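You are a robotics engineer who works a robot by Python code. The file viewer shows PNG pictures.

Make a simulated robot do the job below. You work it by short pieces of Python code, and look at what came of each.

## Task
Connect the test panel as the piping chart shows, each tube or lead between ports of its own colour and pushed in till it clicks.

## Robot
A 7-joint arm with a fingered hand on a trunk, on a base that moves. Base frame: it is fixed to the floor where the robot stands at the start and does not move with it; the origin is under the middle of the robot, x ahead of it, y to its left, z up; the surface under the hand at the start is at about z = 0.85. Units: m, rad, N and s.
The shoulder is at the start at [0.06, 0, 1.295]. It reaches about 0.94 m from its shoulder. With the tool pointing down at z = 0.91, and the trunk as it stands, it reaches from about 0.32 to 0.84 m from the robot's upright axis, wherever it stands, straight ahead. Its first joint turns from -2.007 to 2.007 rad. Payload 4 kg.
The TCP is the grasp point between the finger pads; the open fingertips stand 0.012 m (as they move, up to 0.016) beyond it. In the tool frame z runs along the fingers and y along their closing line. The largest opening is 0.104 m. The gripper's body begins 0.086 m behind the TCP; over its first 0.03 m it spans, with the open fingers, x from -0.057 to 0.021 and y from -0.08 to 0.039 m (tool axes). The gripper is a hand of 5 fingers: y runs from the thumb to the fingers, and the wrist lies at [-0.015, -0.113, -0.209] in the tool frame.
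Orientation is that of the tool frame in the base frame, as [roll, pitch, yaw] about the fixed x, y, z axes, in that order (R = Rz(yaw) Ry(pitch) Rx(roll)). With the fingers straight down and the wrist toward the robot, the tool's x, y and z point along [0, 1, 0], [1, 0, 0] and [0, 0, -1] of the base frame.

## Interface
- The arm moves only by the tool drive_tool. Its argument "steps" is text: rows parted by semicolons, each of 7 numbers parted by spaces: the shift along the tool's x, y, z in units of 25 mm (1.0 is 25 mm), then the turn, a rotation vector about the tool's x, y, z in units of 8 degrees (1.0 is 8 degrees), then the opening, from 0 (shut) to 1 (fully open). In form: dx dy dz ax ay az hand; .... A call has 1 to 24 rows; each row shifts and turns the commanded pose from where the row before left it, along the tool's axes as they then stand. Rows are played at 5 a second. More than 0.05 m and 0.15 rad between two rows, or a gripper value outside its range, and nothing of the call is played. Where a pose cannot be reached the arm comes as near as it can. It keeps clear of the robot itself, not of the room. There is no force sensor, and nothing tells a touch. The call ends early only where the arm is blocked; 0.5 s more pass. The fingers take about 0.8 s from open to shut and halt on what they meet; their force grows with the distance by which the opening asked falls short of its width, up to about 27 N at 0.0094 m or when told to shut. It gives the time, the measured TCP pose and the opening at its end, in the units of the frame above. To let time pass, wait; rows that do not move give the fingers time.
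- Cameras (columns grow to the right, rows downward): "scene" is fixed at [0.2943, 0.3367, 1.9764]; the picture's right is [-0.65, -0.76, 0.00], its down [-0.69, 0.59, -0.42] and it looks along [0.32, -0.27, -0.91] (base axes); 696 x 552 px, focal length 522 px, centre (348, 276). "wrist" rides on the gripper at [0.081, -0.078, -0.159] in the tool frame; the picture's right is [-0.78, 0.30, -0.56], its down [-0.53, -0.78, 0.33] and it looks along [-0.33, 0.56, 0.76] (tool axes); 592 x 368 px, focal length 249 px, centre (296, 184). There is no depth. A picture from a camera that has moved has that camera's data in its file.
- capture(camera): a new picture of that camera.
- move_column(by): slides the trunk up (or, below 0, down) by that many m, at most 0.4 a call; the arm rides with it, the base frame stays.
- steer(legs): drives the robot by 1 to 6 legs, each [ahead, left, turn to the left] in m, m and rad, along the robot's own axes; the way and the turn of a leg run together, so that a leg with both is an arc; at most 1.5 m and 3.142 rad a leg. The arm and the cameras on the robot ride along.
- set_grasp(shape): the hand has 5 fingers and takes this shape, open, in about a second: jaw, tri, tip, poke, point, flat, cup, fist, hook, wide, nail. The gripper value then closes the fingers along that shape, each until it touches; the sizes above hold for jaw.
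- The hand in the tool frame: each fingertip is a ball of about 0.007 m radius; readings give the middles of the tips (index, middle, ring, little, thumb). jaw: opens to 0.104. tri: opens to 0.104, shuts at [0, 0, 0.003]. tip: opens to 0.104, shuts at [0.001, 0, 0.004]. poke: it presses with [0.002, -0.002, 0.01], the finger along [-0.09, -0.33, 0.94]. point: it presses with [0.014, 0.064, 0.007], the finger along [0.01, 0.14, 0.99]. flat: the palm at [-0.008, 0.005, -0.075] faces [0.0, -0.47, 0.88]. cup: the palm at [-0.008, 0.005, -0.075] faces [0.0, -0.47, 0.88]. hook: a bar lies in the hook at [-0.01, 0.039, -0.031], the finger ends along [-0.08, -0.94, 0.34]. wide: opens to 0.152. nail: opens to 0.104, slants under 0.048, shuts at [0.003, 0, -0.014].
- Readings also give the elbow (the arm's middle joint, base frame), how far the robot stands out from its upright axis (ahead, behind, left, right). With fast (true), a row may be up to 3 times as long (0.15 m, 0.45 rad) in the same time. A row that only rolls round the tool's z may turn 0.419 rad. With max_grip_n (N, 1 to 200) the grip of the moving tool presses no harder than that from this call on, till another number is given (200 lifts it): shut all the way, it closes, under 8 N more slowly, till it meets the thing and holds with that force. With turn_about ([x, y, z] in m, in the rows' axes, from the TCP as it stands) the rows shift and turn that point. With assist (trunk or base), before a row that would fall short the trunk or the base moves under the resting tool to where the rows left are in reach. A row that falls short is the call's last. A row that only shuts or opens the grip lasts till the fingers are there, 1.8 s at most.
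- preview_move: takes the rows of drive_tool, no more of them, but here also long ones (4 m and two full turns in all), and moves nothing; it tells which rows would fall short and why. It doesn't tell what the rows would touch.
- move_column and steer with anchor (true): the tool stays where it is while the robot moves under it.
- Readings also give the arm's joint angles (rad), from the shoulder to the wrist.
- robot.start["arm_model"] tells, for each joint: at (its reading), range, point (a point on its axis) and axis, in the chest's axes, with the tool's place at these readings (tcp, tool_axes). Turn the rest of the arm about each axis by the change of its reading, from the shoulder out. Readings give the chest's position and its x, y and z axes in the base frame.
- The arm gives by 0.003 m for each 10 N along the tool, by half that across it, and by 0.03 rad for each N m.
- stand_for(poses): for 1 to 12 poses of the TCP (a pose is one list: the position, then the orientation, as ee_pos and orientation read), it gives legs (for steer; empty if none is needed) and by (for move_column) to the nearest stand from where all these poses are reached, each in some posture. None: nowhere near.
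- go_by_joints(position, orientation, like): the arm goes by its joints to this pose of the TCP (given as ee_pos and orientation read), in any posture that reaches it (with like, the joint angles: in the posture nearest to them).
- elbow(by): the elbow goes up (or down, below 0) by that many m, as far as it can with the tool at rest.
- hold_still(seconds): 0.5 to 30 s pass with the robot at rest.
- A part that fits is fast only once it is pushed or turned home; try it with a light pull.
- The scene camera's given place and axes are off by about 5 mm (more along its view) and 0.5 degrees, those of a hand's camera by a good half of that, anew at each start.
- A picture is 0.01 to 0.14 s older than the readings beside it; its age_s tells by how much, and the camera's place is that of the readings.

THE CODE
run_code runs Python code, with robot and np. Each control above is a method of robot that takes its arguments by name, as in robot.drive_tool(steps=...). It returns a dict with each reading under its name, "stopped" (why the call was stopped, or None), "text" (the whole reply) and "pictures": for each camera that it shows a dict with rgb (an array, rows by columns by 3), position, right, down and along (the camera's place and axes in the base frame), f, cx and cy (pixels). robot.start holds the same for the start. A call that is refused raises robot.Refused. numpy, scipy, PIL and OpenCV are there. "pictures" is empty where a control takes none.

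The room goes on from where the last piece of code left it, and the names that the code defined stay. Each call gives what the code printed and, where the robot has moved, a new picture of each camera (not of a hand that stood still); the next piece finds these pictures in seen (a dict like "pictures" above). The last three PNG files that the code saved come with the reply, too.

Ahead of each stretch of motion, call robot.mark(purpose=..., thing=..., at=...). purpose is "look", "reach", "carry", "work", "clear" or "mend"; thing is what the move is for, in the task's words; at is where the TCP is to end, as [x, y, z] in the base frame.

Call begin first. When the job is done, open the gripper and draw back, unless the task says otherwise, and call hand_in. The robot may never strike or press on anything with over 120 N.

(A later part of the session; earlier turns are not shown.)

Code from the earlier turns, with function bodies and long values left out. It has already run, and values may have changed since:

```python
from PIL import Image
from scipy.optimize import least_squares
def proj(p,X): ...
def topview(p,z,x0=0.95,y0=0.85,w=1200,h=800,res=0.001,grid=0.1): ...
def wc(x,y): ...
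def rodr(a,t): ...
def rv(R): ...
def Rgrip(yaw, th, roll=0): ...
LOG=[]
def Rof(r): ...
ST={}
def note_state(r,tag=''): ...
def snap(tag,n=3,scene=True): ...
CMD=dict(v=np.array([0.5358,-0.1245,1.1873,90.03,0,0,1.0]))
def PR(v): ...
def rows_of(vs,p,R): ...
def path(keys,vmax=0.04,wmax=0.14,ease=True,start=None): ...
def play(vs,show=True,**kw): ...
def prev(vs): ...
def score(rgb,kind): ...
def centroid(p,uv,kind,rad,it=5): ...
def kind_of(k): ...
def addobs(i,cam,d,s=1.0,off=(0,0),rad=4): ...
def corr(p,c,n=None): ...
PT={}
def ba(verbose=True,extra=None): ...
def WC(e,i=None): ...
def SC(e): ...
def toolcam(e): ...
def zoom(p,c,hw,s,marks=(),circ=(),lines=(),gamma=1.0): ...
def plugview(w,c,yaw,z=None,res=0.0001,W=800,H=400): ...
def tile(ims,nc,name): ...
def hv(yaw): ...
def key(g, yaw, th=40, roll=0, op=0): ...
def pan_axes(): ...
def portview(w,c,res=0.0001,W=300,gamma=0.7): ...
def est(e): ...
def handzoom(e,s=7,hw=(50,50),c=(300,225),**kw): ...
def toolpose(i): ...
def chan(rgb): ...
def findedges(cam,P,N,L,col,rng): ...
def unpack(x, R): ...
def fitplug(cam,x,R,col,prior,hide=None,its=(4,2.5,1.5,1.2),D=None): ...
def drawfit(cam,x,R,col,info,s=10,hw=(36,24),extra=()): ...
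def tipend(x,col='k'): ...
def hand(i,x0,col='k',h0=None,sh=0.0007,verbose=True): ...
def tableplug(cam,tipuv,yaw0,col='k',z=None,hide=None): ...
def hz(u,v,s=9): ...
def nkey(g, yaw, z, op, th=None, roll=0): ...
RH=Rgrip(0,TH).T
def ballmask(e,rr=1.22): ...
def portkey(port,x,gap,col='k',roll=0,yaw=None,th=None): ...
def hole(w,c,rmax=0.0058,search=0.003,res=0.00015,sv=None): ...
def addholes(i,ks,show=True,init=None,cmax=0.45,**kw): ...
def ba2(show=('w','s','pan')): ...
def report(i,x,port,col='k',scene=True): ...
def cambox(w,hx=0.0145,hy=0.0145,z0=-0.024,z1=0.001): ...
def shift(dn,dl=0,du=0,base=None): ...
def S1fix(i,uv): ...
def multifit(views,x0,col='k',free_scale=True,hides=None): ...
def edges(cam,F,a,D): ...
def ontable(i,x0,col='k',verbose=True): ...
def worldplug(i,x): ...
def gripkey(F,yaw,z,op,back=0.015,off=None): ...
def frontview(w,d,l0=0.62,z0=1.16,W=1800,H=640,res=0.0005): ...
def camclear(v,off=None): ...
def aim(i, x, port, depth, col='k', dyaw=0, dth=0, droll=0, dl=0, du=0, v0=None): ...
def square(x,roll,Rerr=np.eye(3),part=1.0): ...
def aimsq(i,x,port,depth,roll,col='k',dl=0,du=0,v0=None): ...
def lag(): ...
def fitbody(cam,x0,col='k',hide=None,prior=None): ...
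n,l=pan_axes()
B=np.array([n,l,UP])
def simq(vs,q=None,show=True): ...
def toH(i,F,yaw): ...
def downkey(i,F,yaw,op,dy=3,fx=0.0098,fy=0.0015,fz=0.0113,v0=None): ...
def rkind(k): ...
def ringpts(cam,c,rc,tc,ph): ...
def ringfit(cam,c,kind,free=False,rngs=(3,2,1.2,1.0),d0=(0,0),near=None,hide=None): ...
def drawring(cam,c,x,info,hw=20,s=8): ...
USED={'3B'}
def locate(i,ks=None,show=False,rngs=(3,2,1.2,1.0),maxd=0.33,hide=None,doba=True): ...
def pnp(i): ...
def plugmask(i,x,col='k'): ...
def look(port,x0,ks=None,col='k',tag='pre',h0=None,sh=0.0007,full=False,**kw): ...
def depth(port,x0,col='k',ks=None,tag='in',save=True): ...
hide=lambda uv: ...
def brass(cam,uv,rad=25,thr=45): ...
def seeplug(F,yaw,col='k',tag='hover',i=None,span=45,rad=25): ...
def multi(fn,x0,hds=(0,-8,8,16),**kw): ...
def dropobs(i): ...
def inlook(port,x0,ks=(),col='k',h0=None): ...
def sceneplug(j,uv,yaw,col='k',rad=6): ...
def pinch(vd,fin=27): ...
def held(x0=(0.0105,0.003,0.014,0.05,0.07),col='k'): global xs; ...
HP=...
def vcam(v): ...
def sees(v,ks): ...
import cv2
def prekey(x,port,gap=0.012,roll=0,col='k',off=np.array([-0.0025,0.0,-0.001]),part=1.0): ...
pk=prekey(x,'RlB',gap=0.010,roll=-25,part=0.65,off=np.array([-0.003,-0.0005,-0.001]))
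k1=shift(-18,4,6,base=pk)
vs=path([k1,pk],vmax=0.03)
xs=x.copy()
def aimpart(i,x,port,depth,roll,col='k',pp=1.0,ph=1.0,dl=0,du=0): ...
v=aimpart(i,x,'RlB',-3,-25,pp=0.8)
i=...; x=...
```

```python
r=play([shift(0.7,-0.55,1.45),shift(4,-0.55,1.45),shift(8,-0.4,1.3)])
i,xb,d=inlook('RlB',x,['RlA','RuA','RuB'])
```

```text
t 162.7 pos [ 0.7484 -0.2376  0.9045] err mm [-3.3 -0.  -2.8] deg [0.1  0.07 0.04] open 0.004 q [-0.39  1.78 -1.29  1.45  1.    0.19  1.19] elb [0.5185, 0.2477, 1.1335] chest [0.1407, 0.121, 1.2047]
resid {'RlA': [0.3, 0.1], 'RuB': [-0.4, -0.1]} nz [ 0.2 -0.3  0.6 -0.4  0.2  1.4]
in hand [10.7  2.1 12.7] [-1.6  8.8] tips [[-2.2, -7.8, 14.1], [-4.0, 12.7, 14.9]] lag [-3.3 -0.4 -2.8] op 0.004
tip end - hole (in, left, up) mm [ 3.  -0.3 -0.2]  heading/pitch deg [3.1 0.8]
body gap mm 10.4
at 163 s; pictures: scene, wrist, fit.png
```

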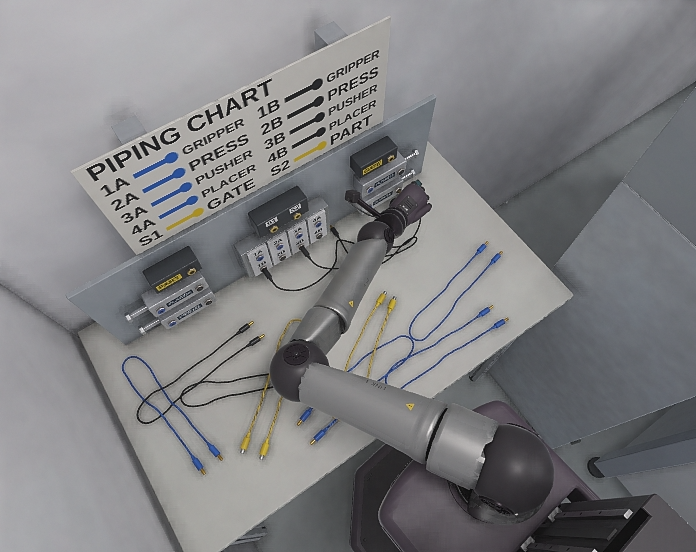

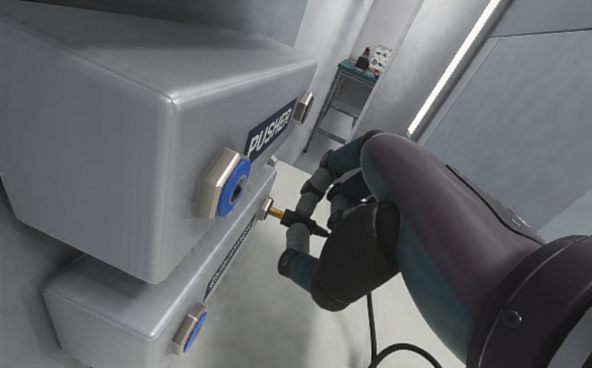

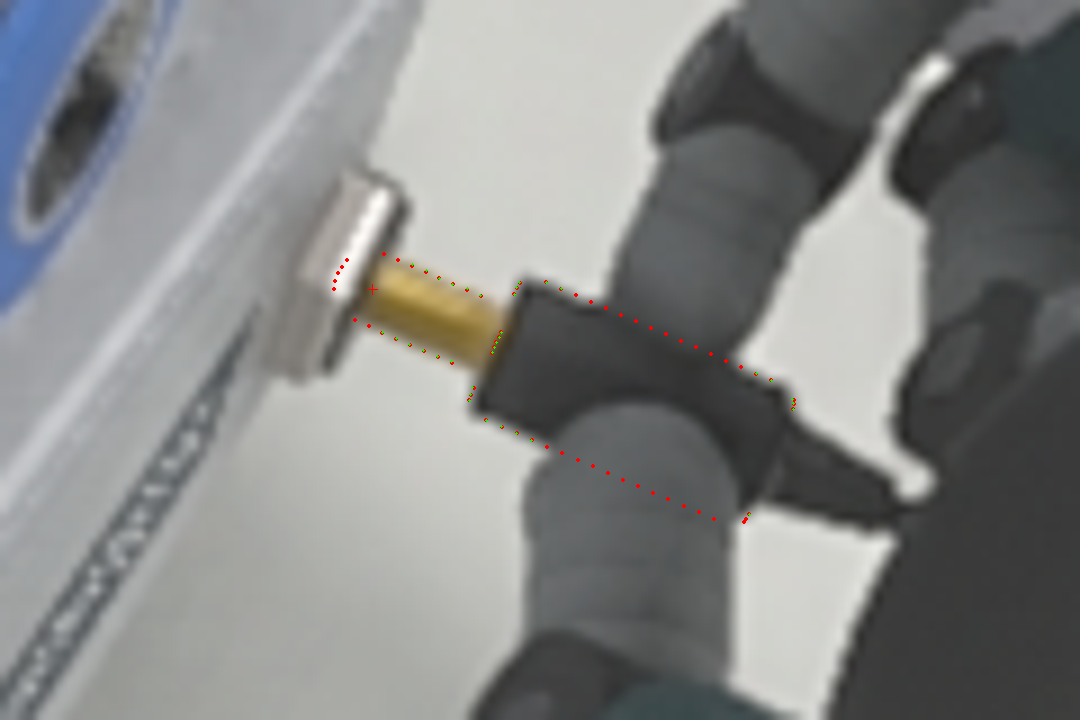

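```python
r=play([shift(1.5,1.0,0.3),shift(4,1.2,0.4)],max_grip_n=24)
i,xb,d=inlook('RlB',xb,['RlA','RuA','RuB'])
```

```text
t 163.4 pos [ 0.7526 -0.2368  0.9045] err mm [-3.2 -0.  -3.2] deg [-0.04 -0.06 -0.01] open 0.0035 q [-0.39  1.8  -1.31  1.44  1.    0.22  1.21] elb [0.514, 0.2444, 1.1263] chest [0.1405, 0.121, 1.2047]
resid {'RuB': [0.0, 0.0]} nz [ 0.2  0.5  0.1  0.2 -0.1 -0. ]
in hand [ 9.6  1.7 12.5] [-2.8  7.2] tips [[-2.9, -9.3, 13.6], [-4.0, 12.7, 14.9]] lag [-3.2 -0.3 -3.2] op 0.0035
tip end - hole (in, left, up) mm [6.6 0.9 0.5]  heading/pitch deg [1.4 0. ]
body gap mm 6.9
at 163 s; pictures: scene, wrist, fit.png
```

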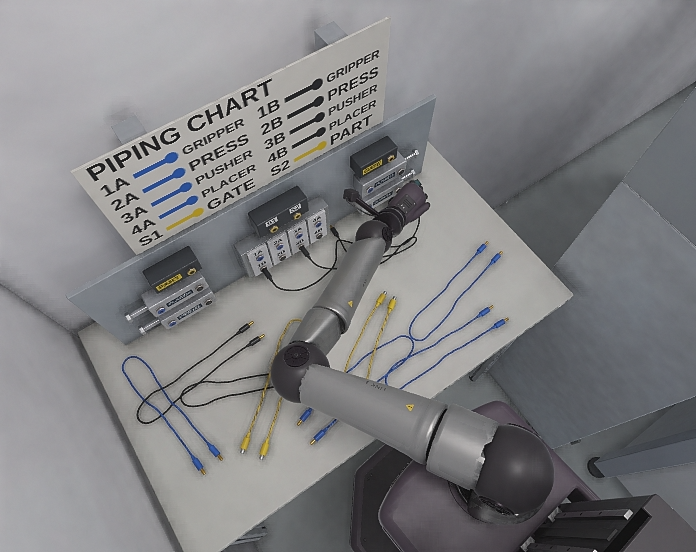

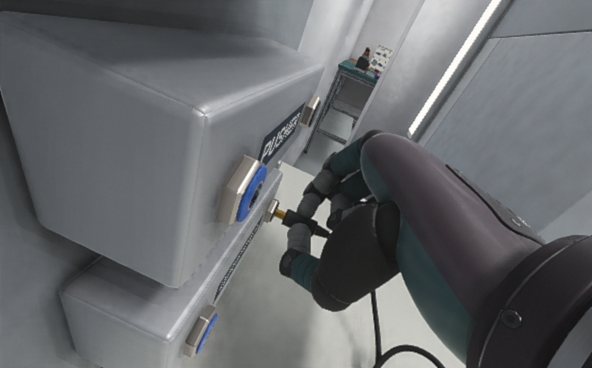

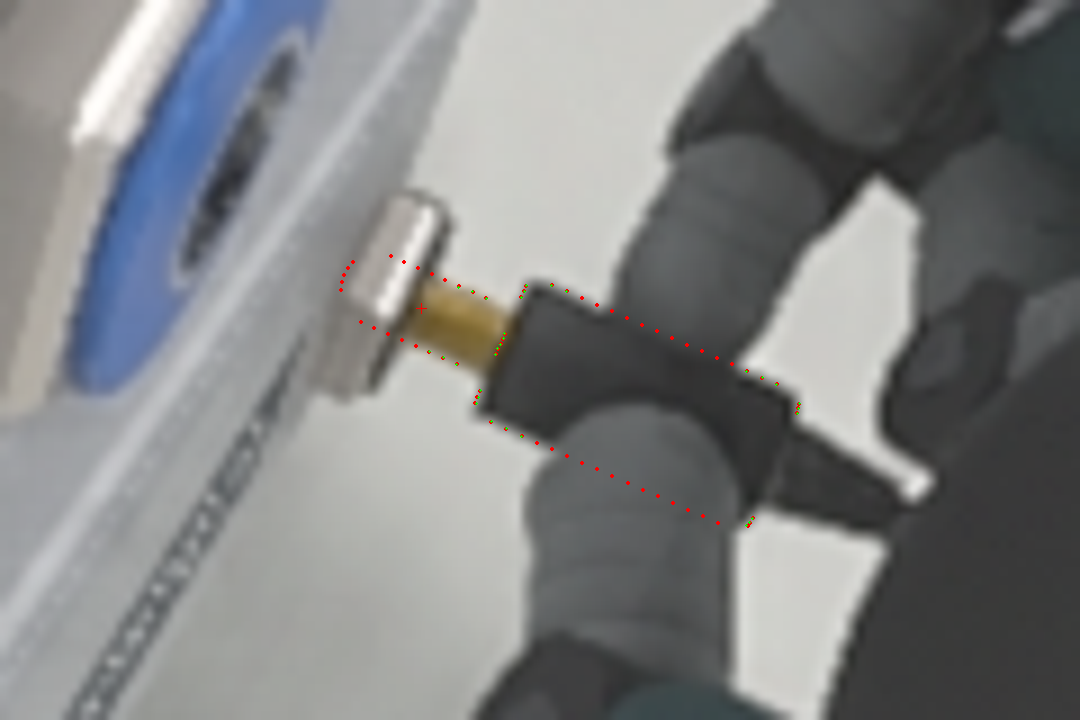

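```python
r=play([shift(k,0.5*k/15,0.2*k/15) for k in (4,8,12,15)],max_grip_n=27)
x1=xb.copy(); x1[0]-=0.0015
i,xb,d=inlook('RlB',x1)
```

```text
t 164.7 pos [ 0.7588 -0.2383  0.907 ] err mm [-12.   -0.4  -0.9] deg [ 0.05  0.06 -0.55] open 0.0035 q [-0.38  1.82 -1.35  1.4   0.99  0.26  1.24] elb [0.5146, 0.2455, 1.1205] chest [0.1406, 0.1207, 1.2043]
in hand [ 5.4  2.  11.3] [0.2 7.4] tips [[-2.9, -9.3, 13.6], [-8.2, 11.7, 13.8]] lag [-11.8  -1.7  -0.9] op 0.0035
tip end - hole (in, left, up) mm [ 8.5  0.7 -0.2]  heading/pitch deg [ 3.7 -1.2]
body gap mm 4.9
at 165 s; pictures: scene, wrist, fit.png
```

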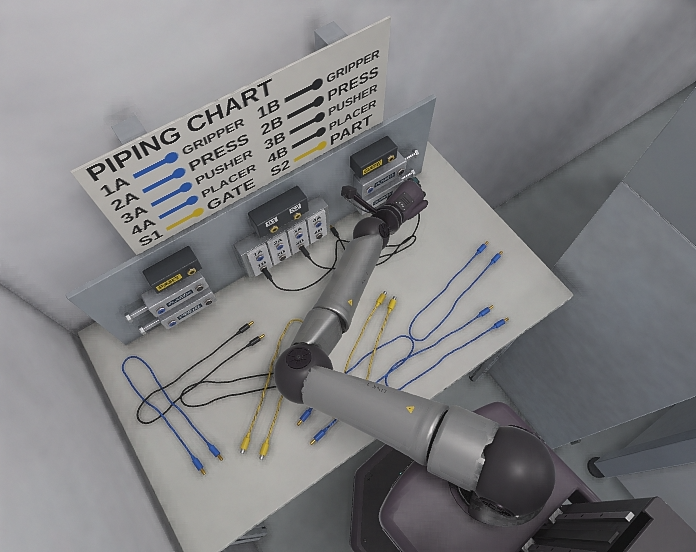

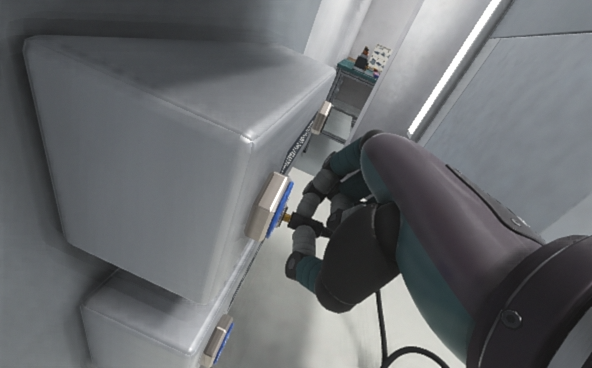

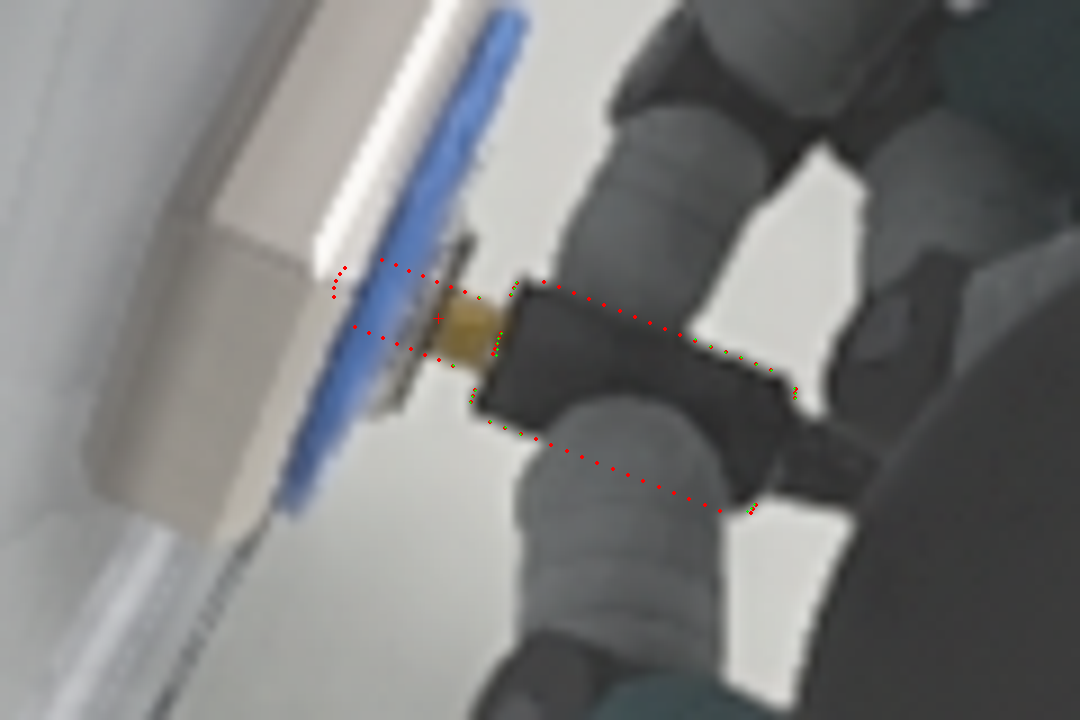

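```python
r=play([shift(-4,1.0,-0.3),shift(-2,2.0,-0.5),shift(0,2.0,-0.5)])
i,xb,d=inlook('RlB',xb)
```

```text
t 165.5 pos [ 0.759  -0.2381  0.907 ] err mm [-12.   -2.2  -0.4] deg [-0.    0.06 -0.62] open 0.0034 q [-0.38  1.82 -1.35  1.4   0.99  0.27  1.25] elb [0.5147, 0.2439, 1.1177] chest [0.1391, 0.1204, 1.2059]
in hand [ 5.2  1.8 11.3] [-0.6  6. ] tips [[-2.9, -9.3, 13.6], [-8.2, 11.7, 13.8]] lag [-11.7  -3.5  -0.4] op 0.0034
tip end - hole (in, left, up) mm [ 8.6  0.5 -0.3]  heading/pitch deg [ 2.3 -2.1]
body gap mm 4.9
at 166 s; pictures: scene, wrist, fit.png
```

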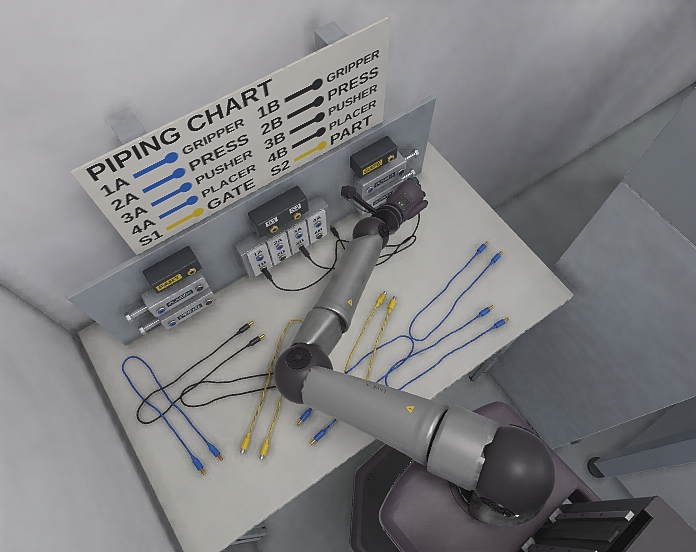

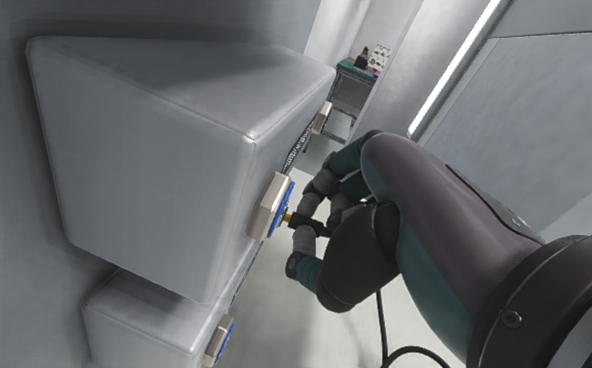

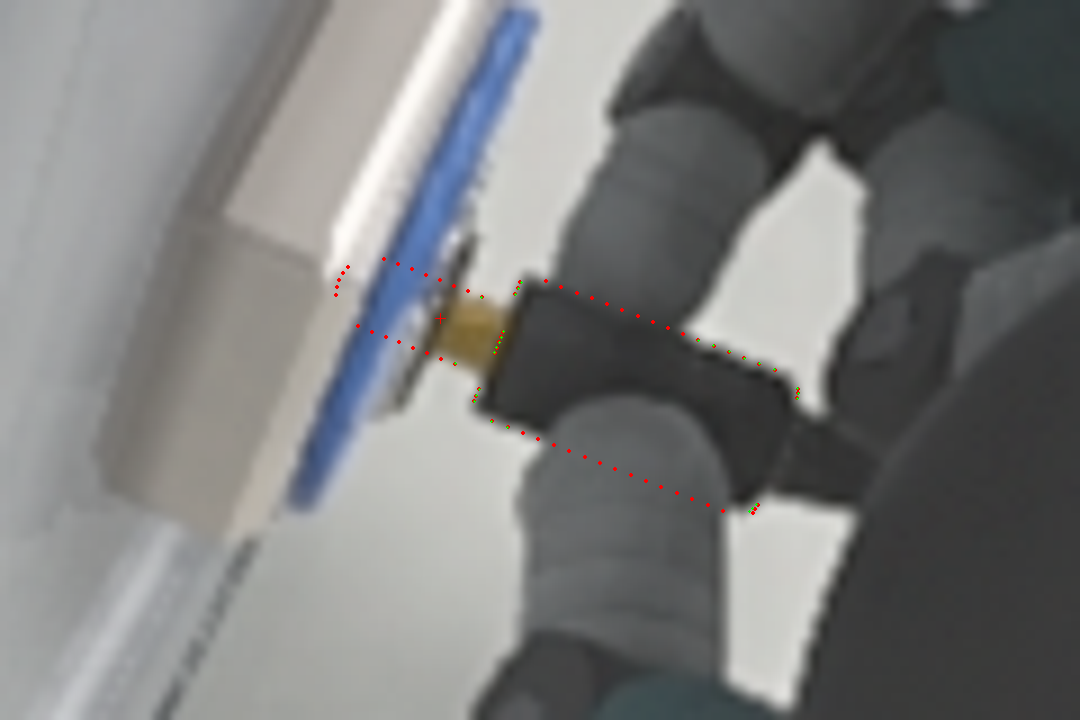

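```python
r=play([shift(-1.5,-2,-0.3),shift(-1,-4.0,-0.5)])
i,xb,d=inlook('RlB',xb)
```

```text
t 166.2 pos [ 0.7591 -0.2385  0.907 ] err mm [-10.4   1.3   0.1] deg [-0.    0.06 -0.45] open 0.0034 q [-0.38  1.82 -1.35  1.4   0.99  0.26  1.24] elb [0.5179, 0.2453, 1.1204] chest [0.1409, 0.1222, 1.2053]
in hand [ 5.2  2.1 11.5] [-0.5  6.1] tips [[-2.9, -9.3, 13.6], [-8.2, 11.7, 13.8]] lag [-10.5   0.2   0.1] op 0.0034
tip end - hole (in, left, up) mm [10.2  0.5 -0.3]  heading/pitch deg [ 2.6 -1.9]
body gap mm 3.3
at 166 s; pictures: scene, wrist, fit.png
```

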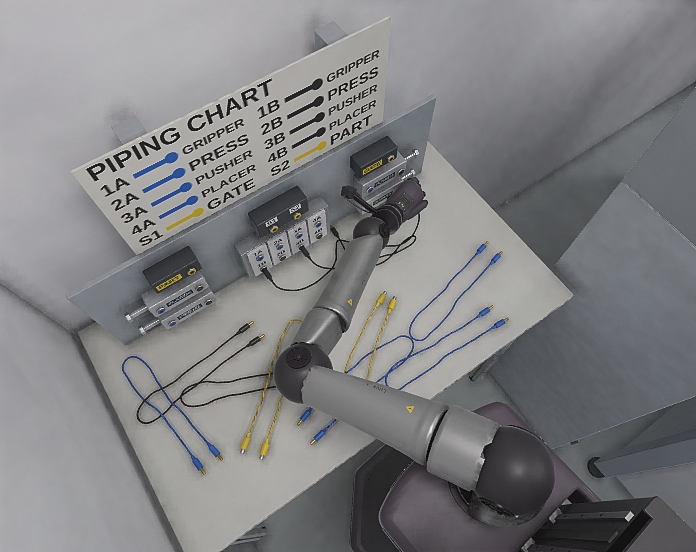

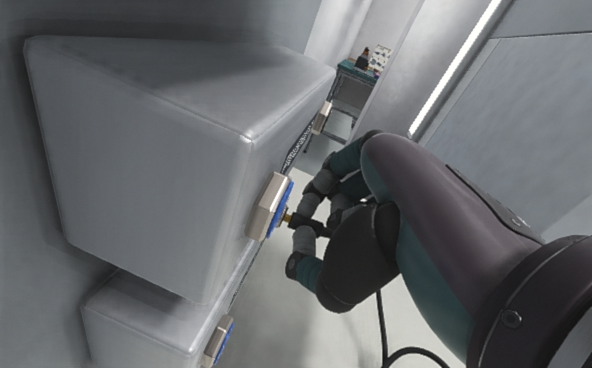

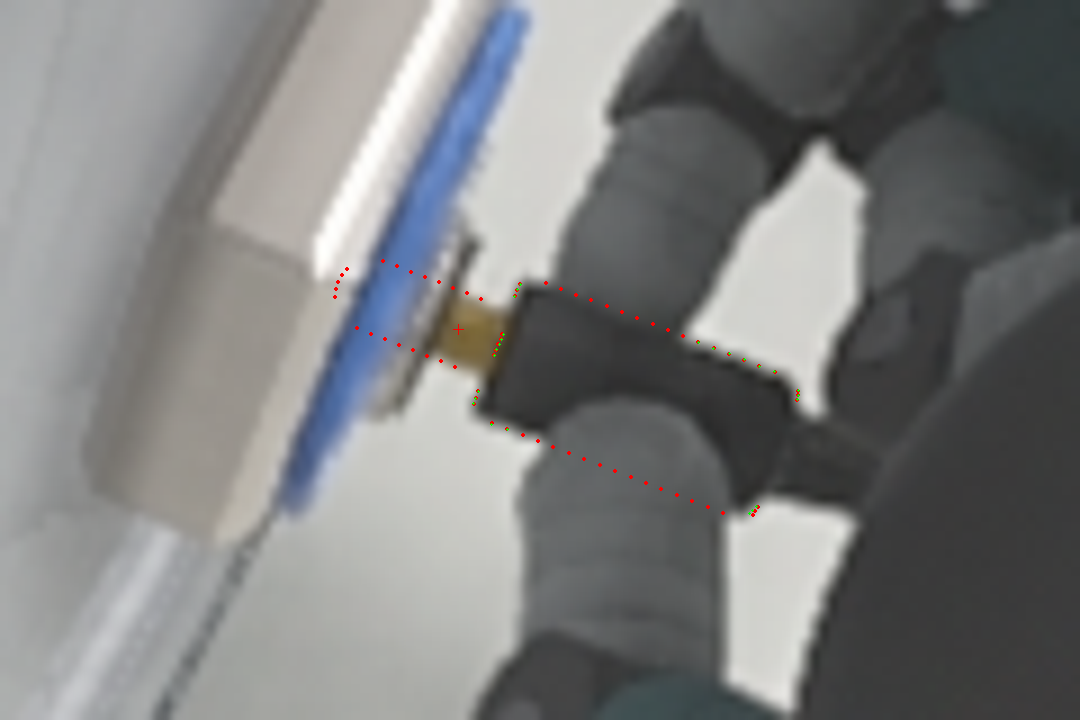

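```python
def turnabout(v,dh,dp=0,pt=(-0.005,0.002,0.012)):
    # turn the hand so that the plug's in-hand heading grows by dh (pitch by dp), about the pinch
    p,R=PR(v); c=p+R@RH@np.array(pt); R2=R@rodr(RH[:,2],-np.radians(dh))@rodr(RH[:,1],np.radians(dp))
    s=least_squares(lambda u:rv(Rgrip(*u).T@R2),v[3:6]); o=np.array(v,float); o[3:6]=s.x; o[:3]=c-Rgrip(*s.x)@RH@np.array(pt); return o
k1=shift(-8,0.7,1.0); k2=turnabout(k1,7.5); print(k2.round(4),camclear(shift(10,base=k2)))
r=play([shift(-4,0.3,0.5),k1,(k1+k2)/2,k2])
x1=xb.copy(); x1[3]+=0.1; x1[0]+=0.0015; x1[1]+=0.001
i,xb,d=inlook('RlB',x1)
```

```text
[  0.7613  -0.2388   0.9082  -9.9261  25.0751 -25.8767   0.    ] 2.4
t 167.5 pos [ 0.7591 -0.2378  0.9063] err mm [-2.2  1.  -1.9] deg [ 0.05  0.36 -0.05] open 0.0031 q [-0.4   1.95 -1.49  1.35  1.    0.44  1.46] elb [0.498, 0.2501, 1.0764] chest [0.1421, 0.1195, 1.2057]
in hand [ 6.1  2.3 12.4] [1.2 6.2] tips [[-2.9, -9.3, 13.6], [-8.2, 11.7, 13.8]] lag [-2.3  0.7 -1.9] op 0.0031
tip end - hole (in, left, up) mm [ 9.4 -0.2  2.6]  heading/pitch deg [-2.2  0.5]
body gap mm 4.0
at 168 s; pictures: scene, wrist, fit.png
```

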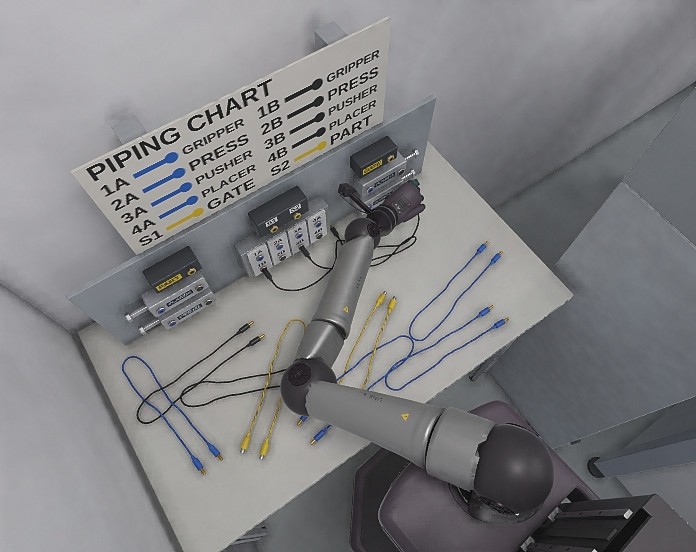

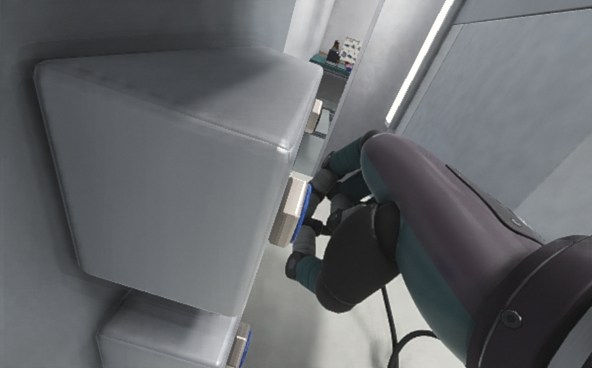

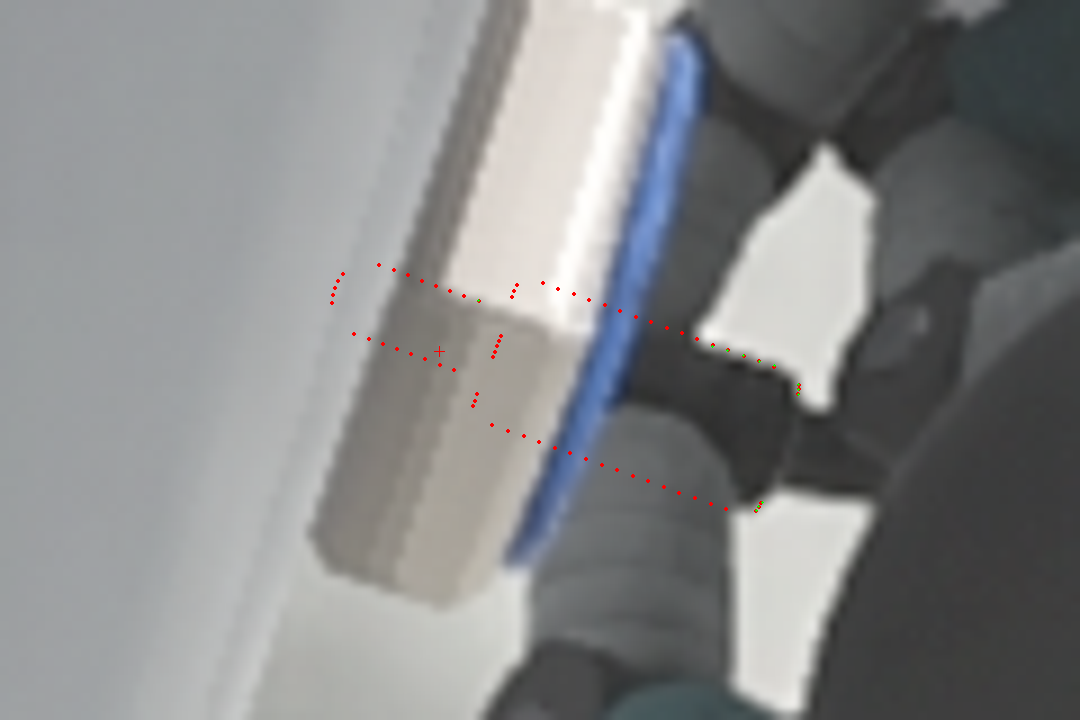

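```python
r=play([shift(k,-0.3*k/13,-1.5*k/13) for k in (3,7,10,13)])
x1=xb.copy(); x1[0]-=0.001
i,xb,d=inlook('RlB',x1)
s=SC(LOG[i]); zoom(s,proj(s,PT['RlB']),(40,30),12,gamma=0.7,marks=[PT['RlB']]).save('z.png')
```

```text
t 168.7 pos [ 0.7623 -0.2395  0.9053] err mm [-11.9   1.   -1.4] deg [-0.11  0.18 -0.57] open 0.0037 q [-0.39  1.96 -1.51  1.31  0.98  0.47  1.5 ] elb [0.4983, 0.2392, 1.074] chest [0.1384, 0.1217, 1.2066]
fit failed Singular matrix
in hand [ 5.1  2.3 12.4] [1.2 6.2] tips [[-2.9, -9.3, 13.6], [-10.2, 11.0, 12.6]] lag [-12.   -0.3  -1.4] op 0.0037
tip end - hole (in, left, up) mm [11.8 -0.7  1.4]  heading/pitch deg [-2.8  0.4]
body gap mm 1.7
at 169 s; pictures: scene, wrist, fit.png, z.png
```

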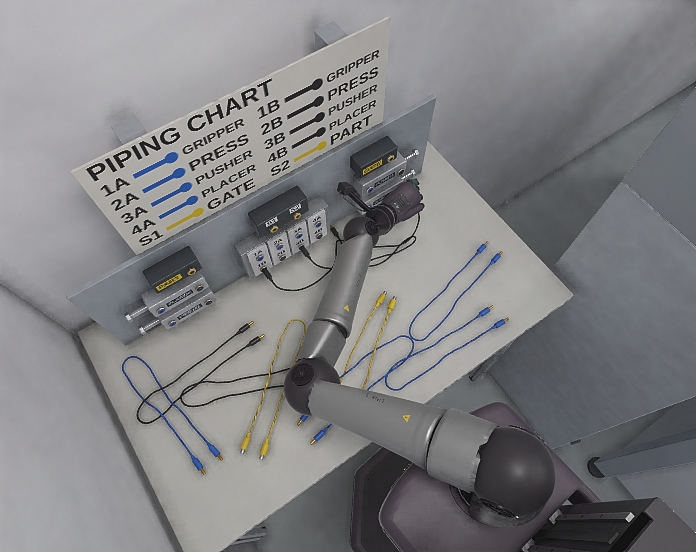

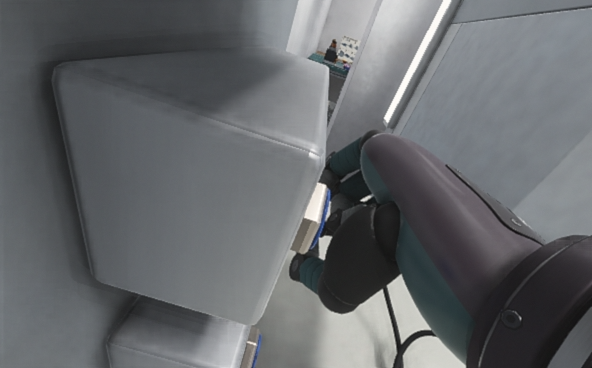

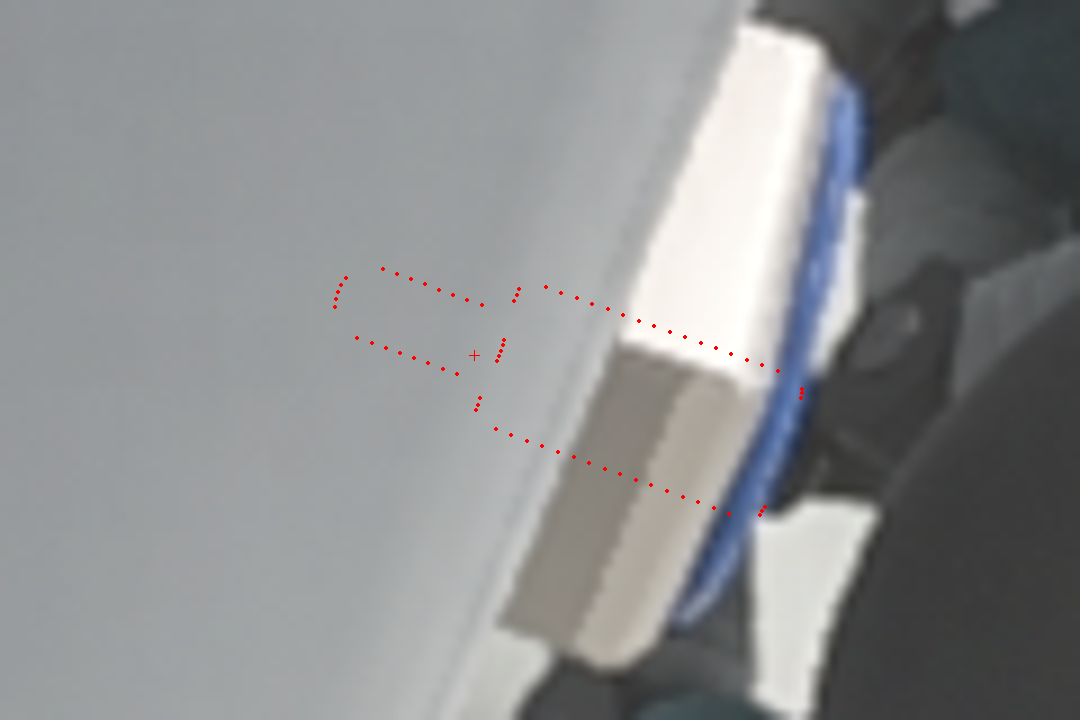

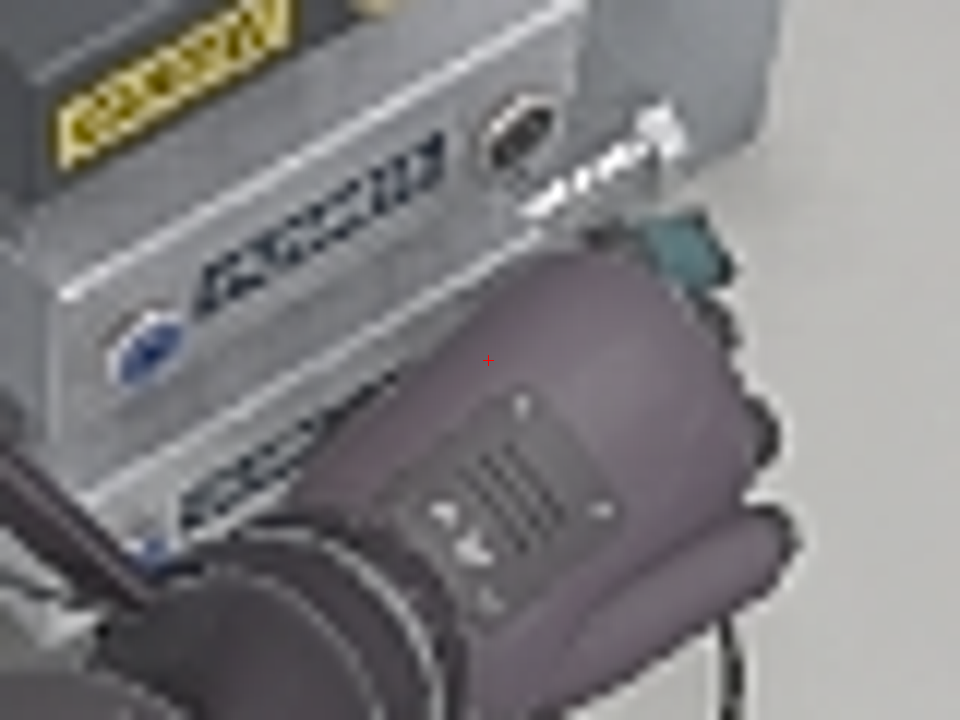

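```python
def st(): print('lag',lag(),'pos',(B@ST['p']*1e3).round(1),'tips',(np.array(ST['r']['fingertips'])[[0,4]]@RH*1e3).round(1).tolist(),'op',ST['r']['opening'])
st()
r=play([shift(-0.7,0,-1.5),shift(-0.7,0,-3)],show=False); st()
```

```text
lag [-12.   -0.3  -1.4] pos [ 783.7 -156.   905.3] tips [[-2.9, -9.3, 13.6], [-10.2, 11.0, 12.6]] op 0.0037
lag [-8.3 -0.2  0.6] pos [ 786.7 -155.9  904.3] tips [[-2.9, -9.3, 13.6], [-10.2, 11.0, 12.6]] op 0.0038
at 169 s; pictures: scene, wrist
```

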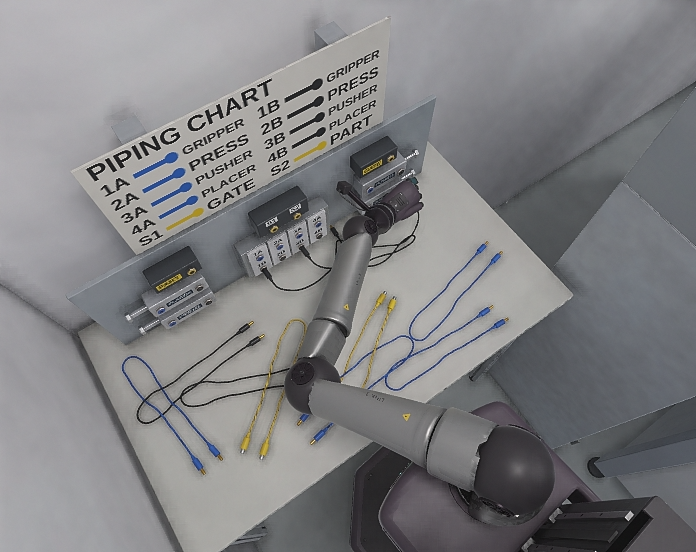

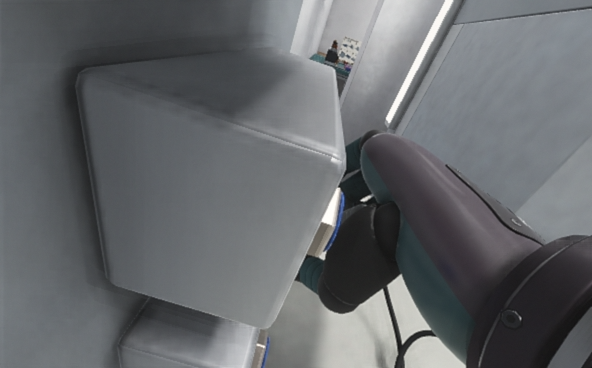

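```python
r=play([shift(2.2,0,-0.5)],show=False); st()
r=play([shift(-5,0,1.2),shift(-11,0,2.8)],show=False); st()
e=snap('pullRlB')
```

```text
lag [-10.4  -0.2   0.9] pos [ 786.8 -155.9  904.1] tips [[-2.9, -9.3, 13.6], [-10.2, 11.0, 12.6]] op 0.0043
lag [-0.8  0.8 -1.8] pos [ 785.3 -154.9  904.2] tips [[-2.9, -9.3, 13.6], [-8.9, 11.7, 13.0]] op 0.0036
at 171 s; pictures: scene, wrist
```

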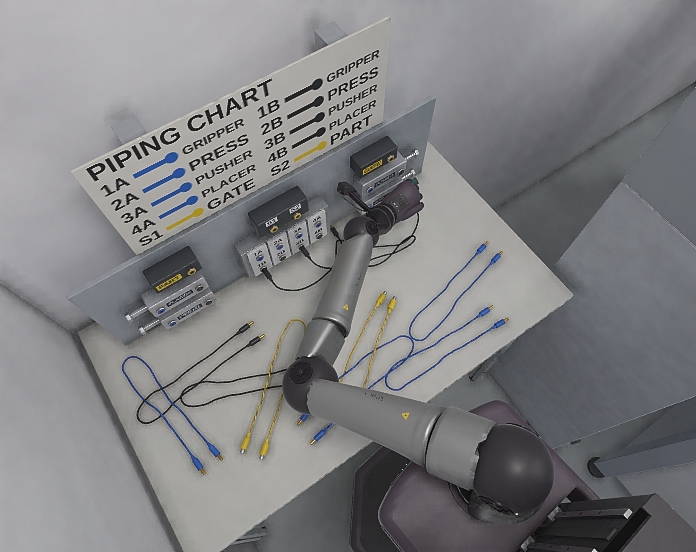

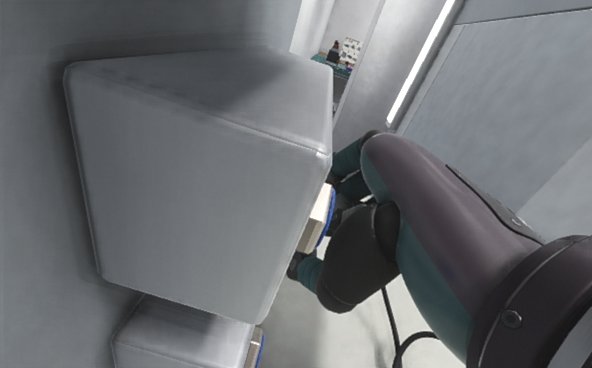

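```python
vo=shift(1.2,0.5,0); vo[6]=0.22
k1=shift(-14,10,20,base=vo); k1[3]+=3; k1[5]=-22
k2=np.array([0.715,-0.185,0.965,8,32,-6,0.22])
robot.mark(purpose='clear',thing='black tube in GRIPPER black port',at=[float(a) for a in k2[:3]])
play([vo],show=False,max_grip_n=200)
r=play(path([k1,k2],vmax=0.03))
e=snap('clearRlB'); i=len(LOG)-1; USED.add('RlB')
locate(i,['RlA','RuA','RuB'],doba=False); pnp(i)
def seated(i,port,col='k',s=10):
    w=WC(LOG[i],i); c=PT[port]; x0=np.r_[B@(c-0.0008*n),0,0]
    tm=lambda uv: np.array([cv2.pointPolygonTest(HP,(float(a),float(b)),True)>-2 for a,b in uv])
    x,info=fitbody(w,x0,col,tm,lambda x:[(x[1]-x0[1])/0.0004,(x[2]-x0[2])/0.0004,x[3]/0.03,x[4]/0.03])
    print(port,'gap mm',round((B@c-x[:3])[0]*1e3,1),np.degrees(x[3:]).round(1),info['res'])
    return drawfit(w,x,B.T,col,info,s=s,hw=(36,24),extra=[c])
seated(i,'RlB',s=14).save('fit.png')
topview(SC(e),0.856,x0=0.95,y0=0.35,w=1300,h=900,res=0.0006,grid=0.05).save('top.png')
```

```text
t 174.1 pos [ 0.7135 -0.1851  0.9638] err mm [-1.5 -0.1 -1.2] deg [-0.06 -0.01 -0.03] open 0.0233 q [ 0.18  0.9  -0.38  1.83  0.42 -0.39  0.85] elb [0.4685, 0.0717, 1.4241] chest [0.141, 0.1206, 1.2041]
resid {'RlA': [0.0, -0.1], 'RuA': [0.3, 0.0], 'RuB': [-0.3, -0.0]} nz [ 0.7 -0.3  1.4 -0.3 -0.2  0.3]
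RlB gap mm 0.6 [0.4 0.3] {'rear': (6, -0.01), 'body': (32, 0.1)}
at 174 s; pictures: scene, wrist, fit.png, top.png
```

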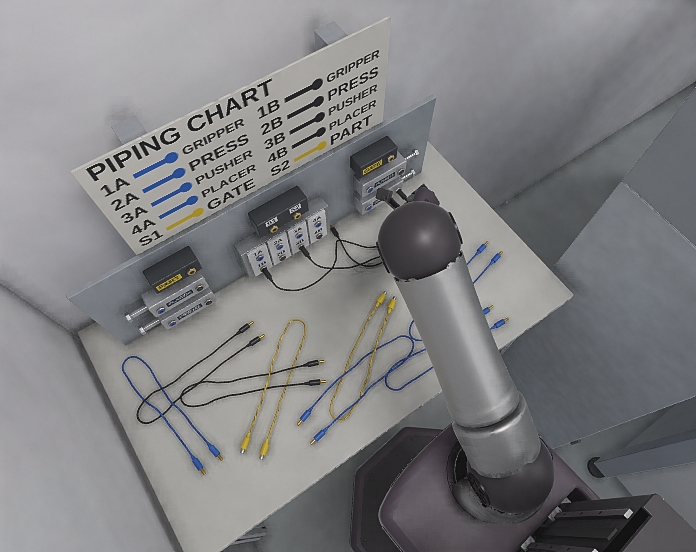

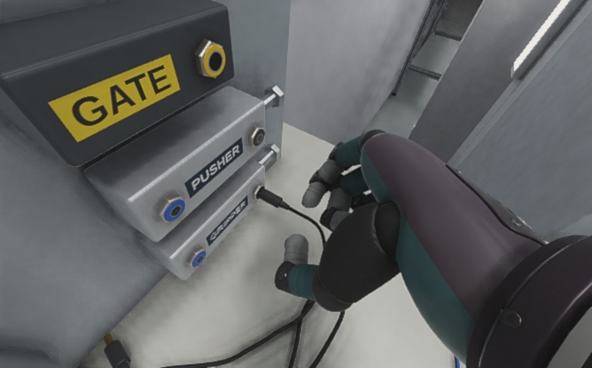

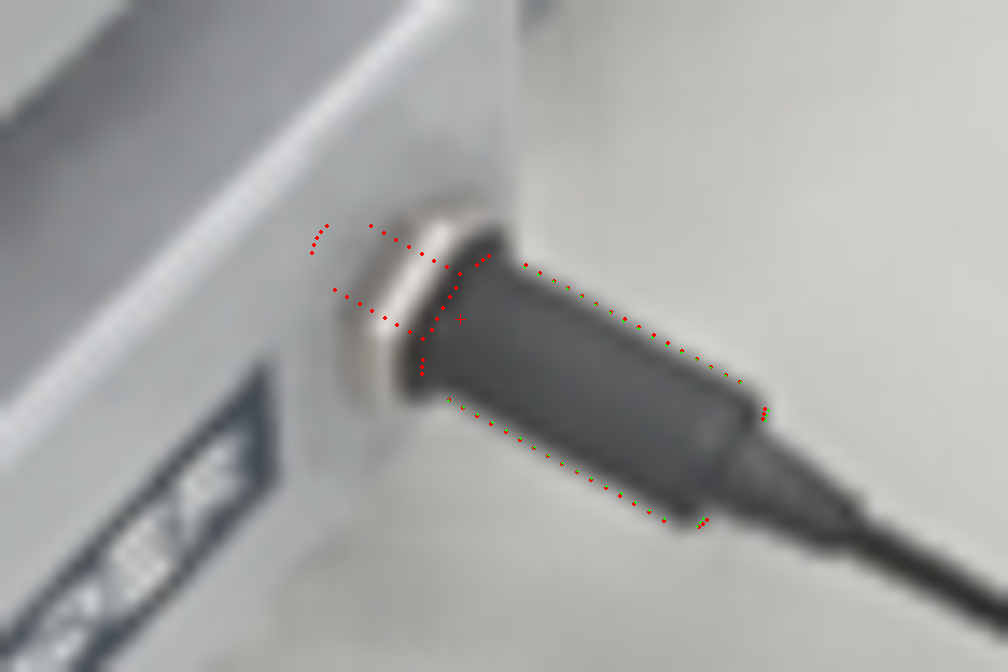

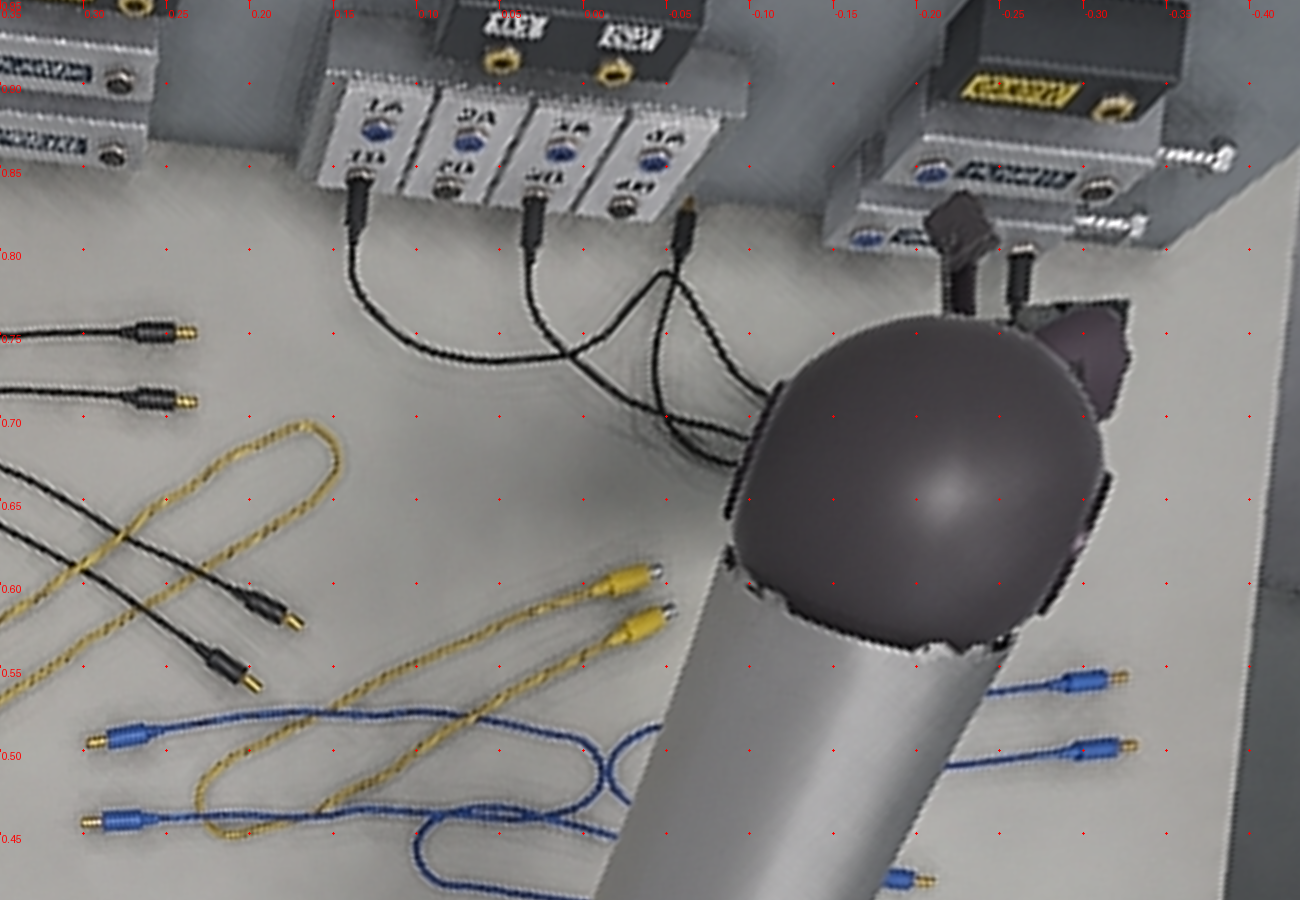

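```python
hov=np.array([0.748,-0.055,0.925,8,33,0,0.23])
print(camclear(hov))
robot.mark(purpose='reach',thing='black tube 3B-PUSHER, free plug',at=[float(a) for a in hov[:3]])
vs=path([[0.722,-0.11,0.96,8,33,-2,0.23],hov]); r=play(vs)
e=snap('K4a'); i=len(LOG)-1
locate(i,['4A','4B','3A'],doba=False); pnp(i)
Image.fromarray(e['w']['rgb']).resize((1776,1104),Image.BICUBIC).save('w.png')
topview(SC(e),0.856,x0=0.9,y0=0.2,w=1300,h=900,res=0.0004,grid=0.05).save('top.png')
```

```text
73.2
t 175.6 pos [ 0.7445 -0.0559  0.9231] err mm [-3.5 -0.9 -1.9] deg [-0.12 -0.02 -0.17] open 0.0233 q [-0.14  0.98 -0.42  1.83  0.78 -0.34  0.83] elb [0.4875, 0.1619, 1.4] chest [0.143, 0.1202, 1.2045]
resid {'4A': [-0.0, -0.0], '4B': [-0.3, -0.2], '3A': [0.2, 0.2]} nz [ 0.1  0.4  0.5 -0.3  0.3  0.3]
at 176 s; pictures: scene, wrist, w.png, top.png
```

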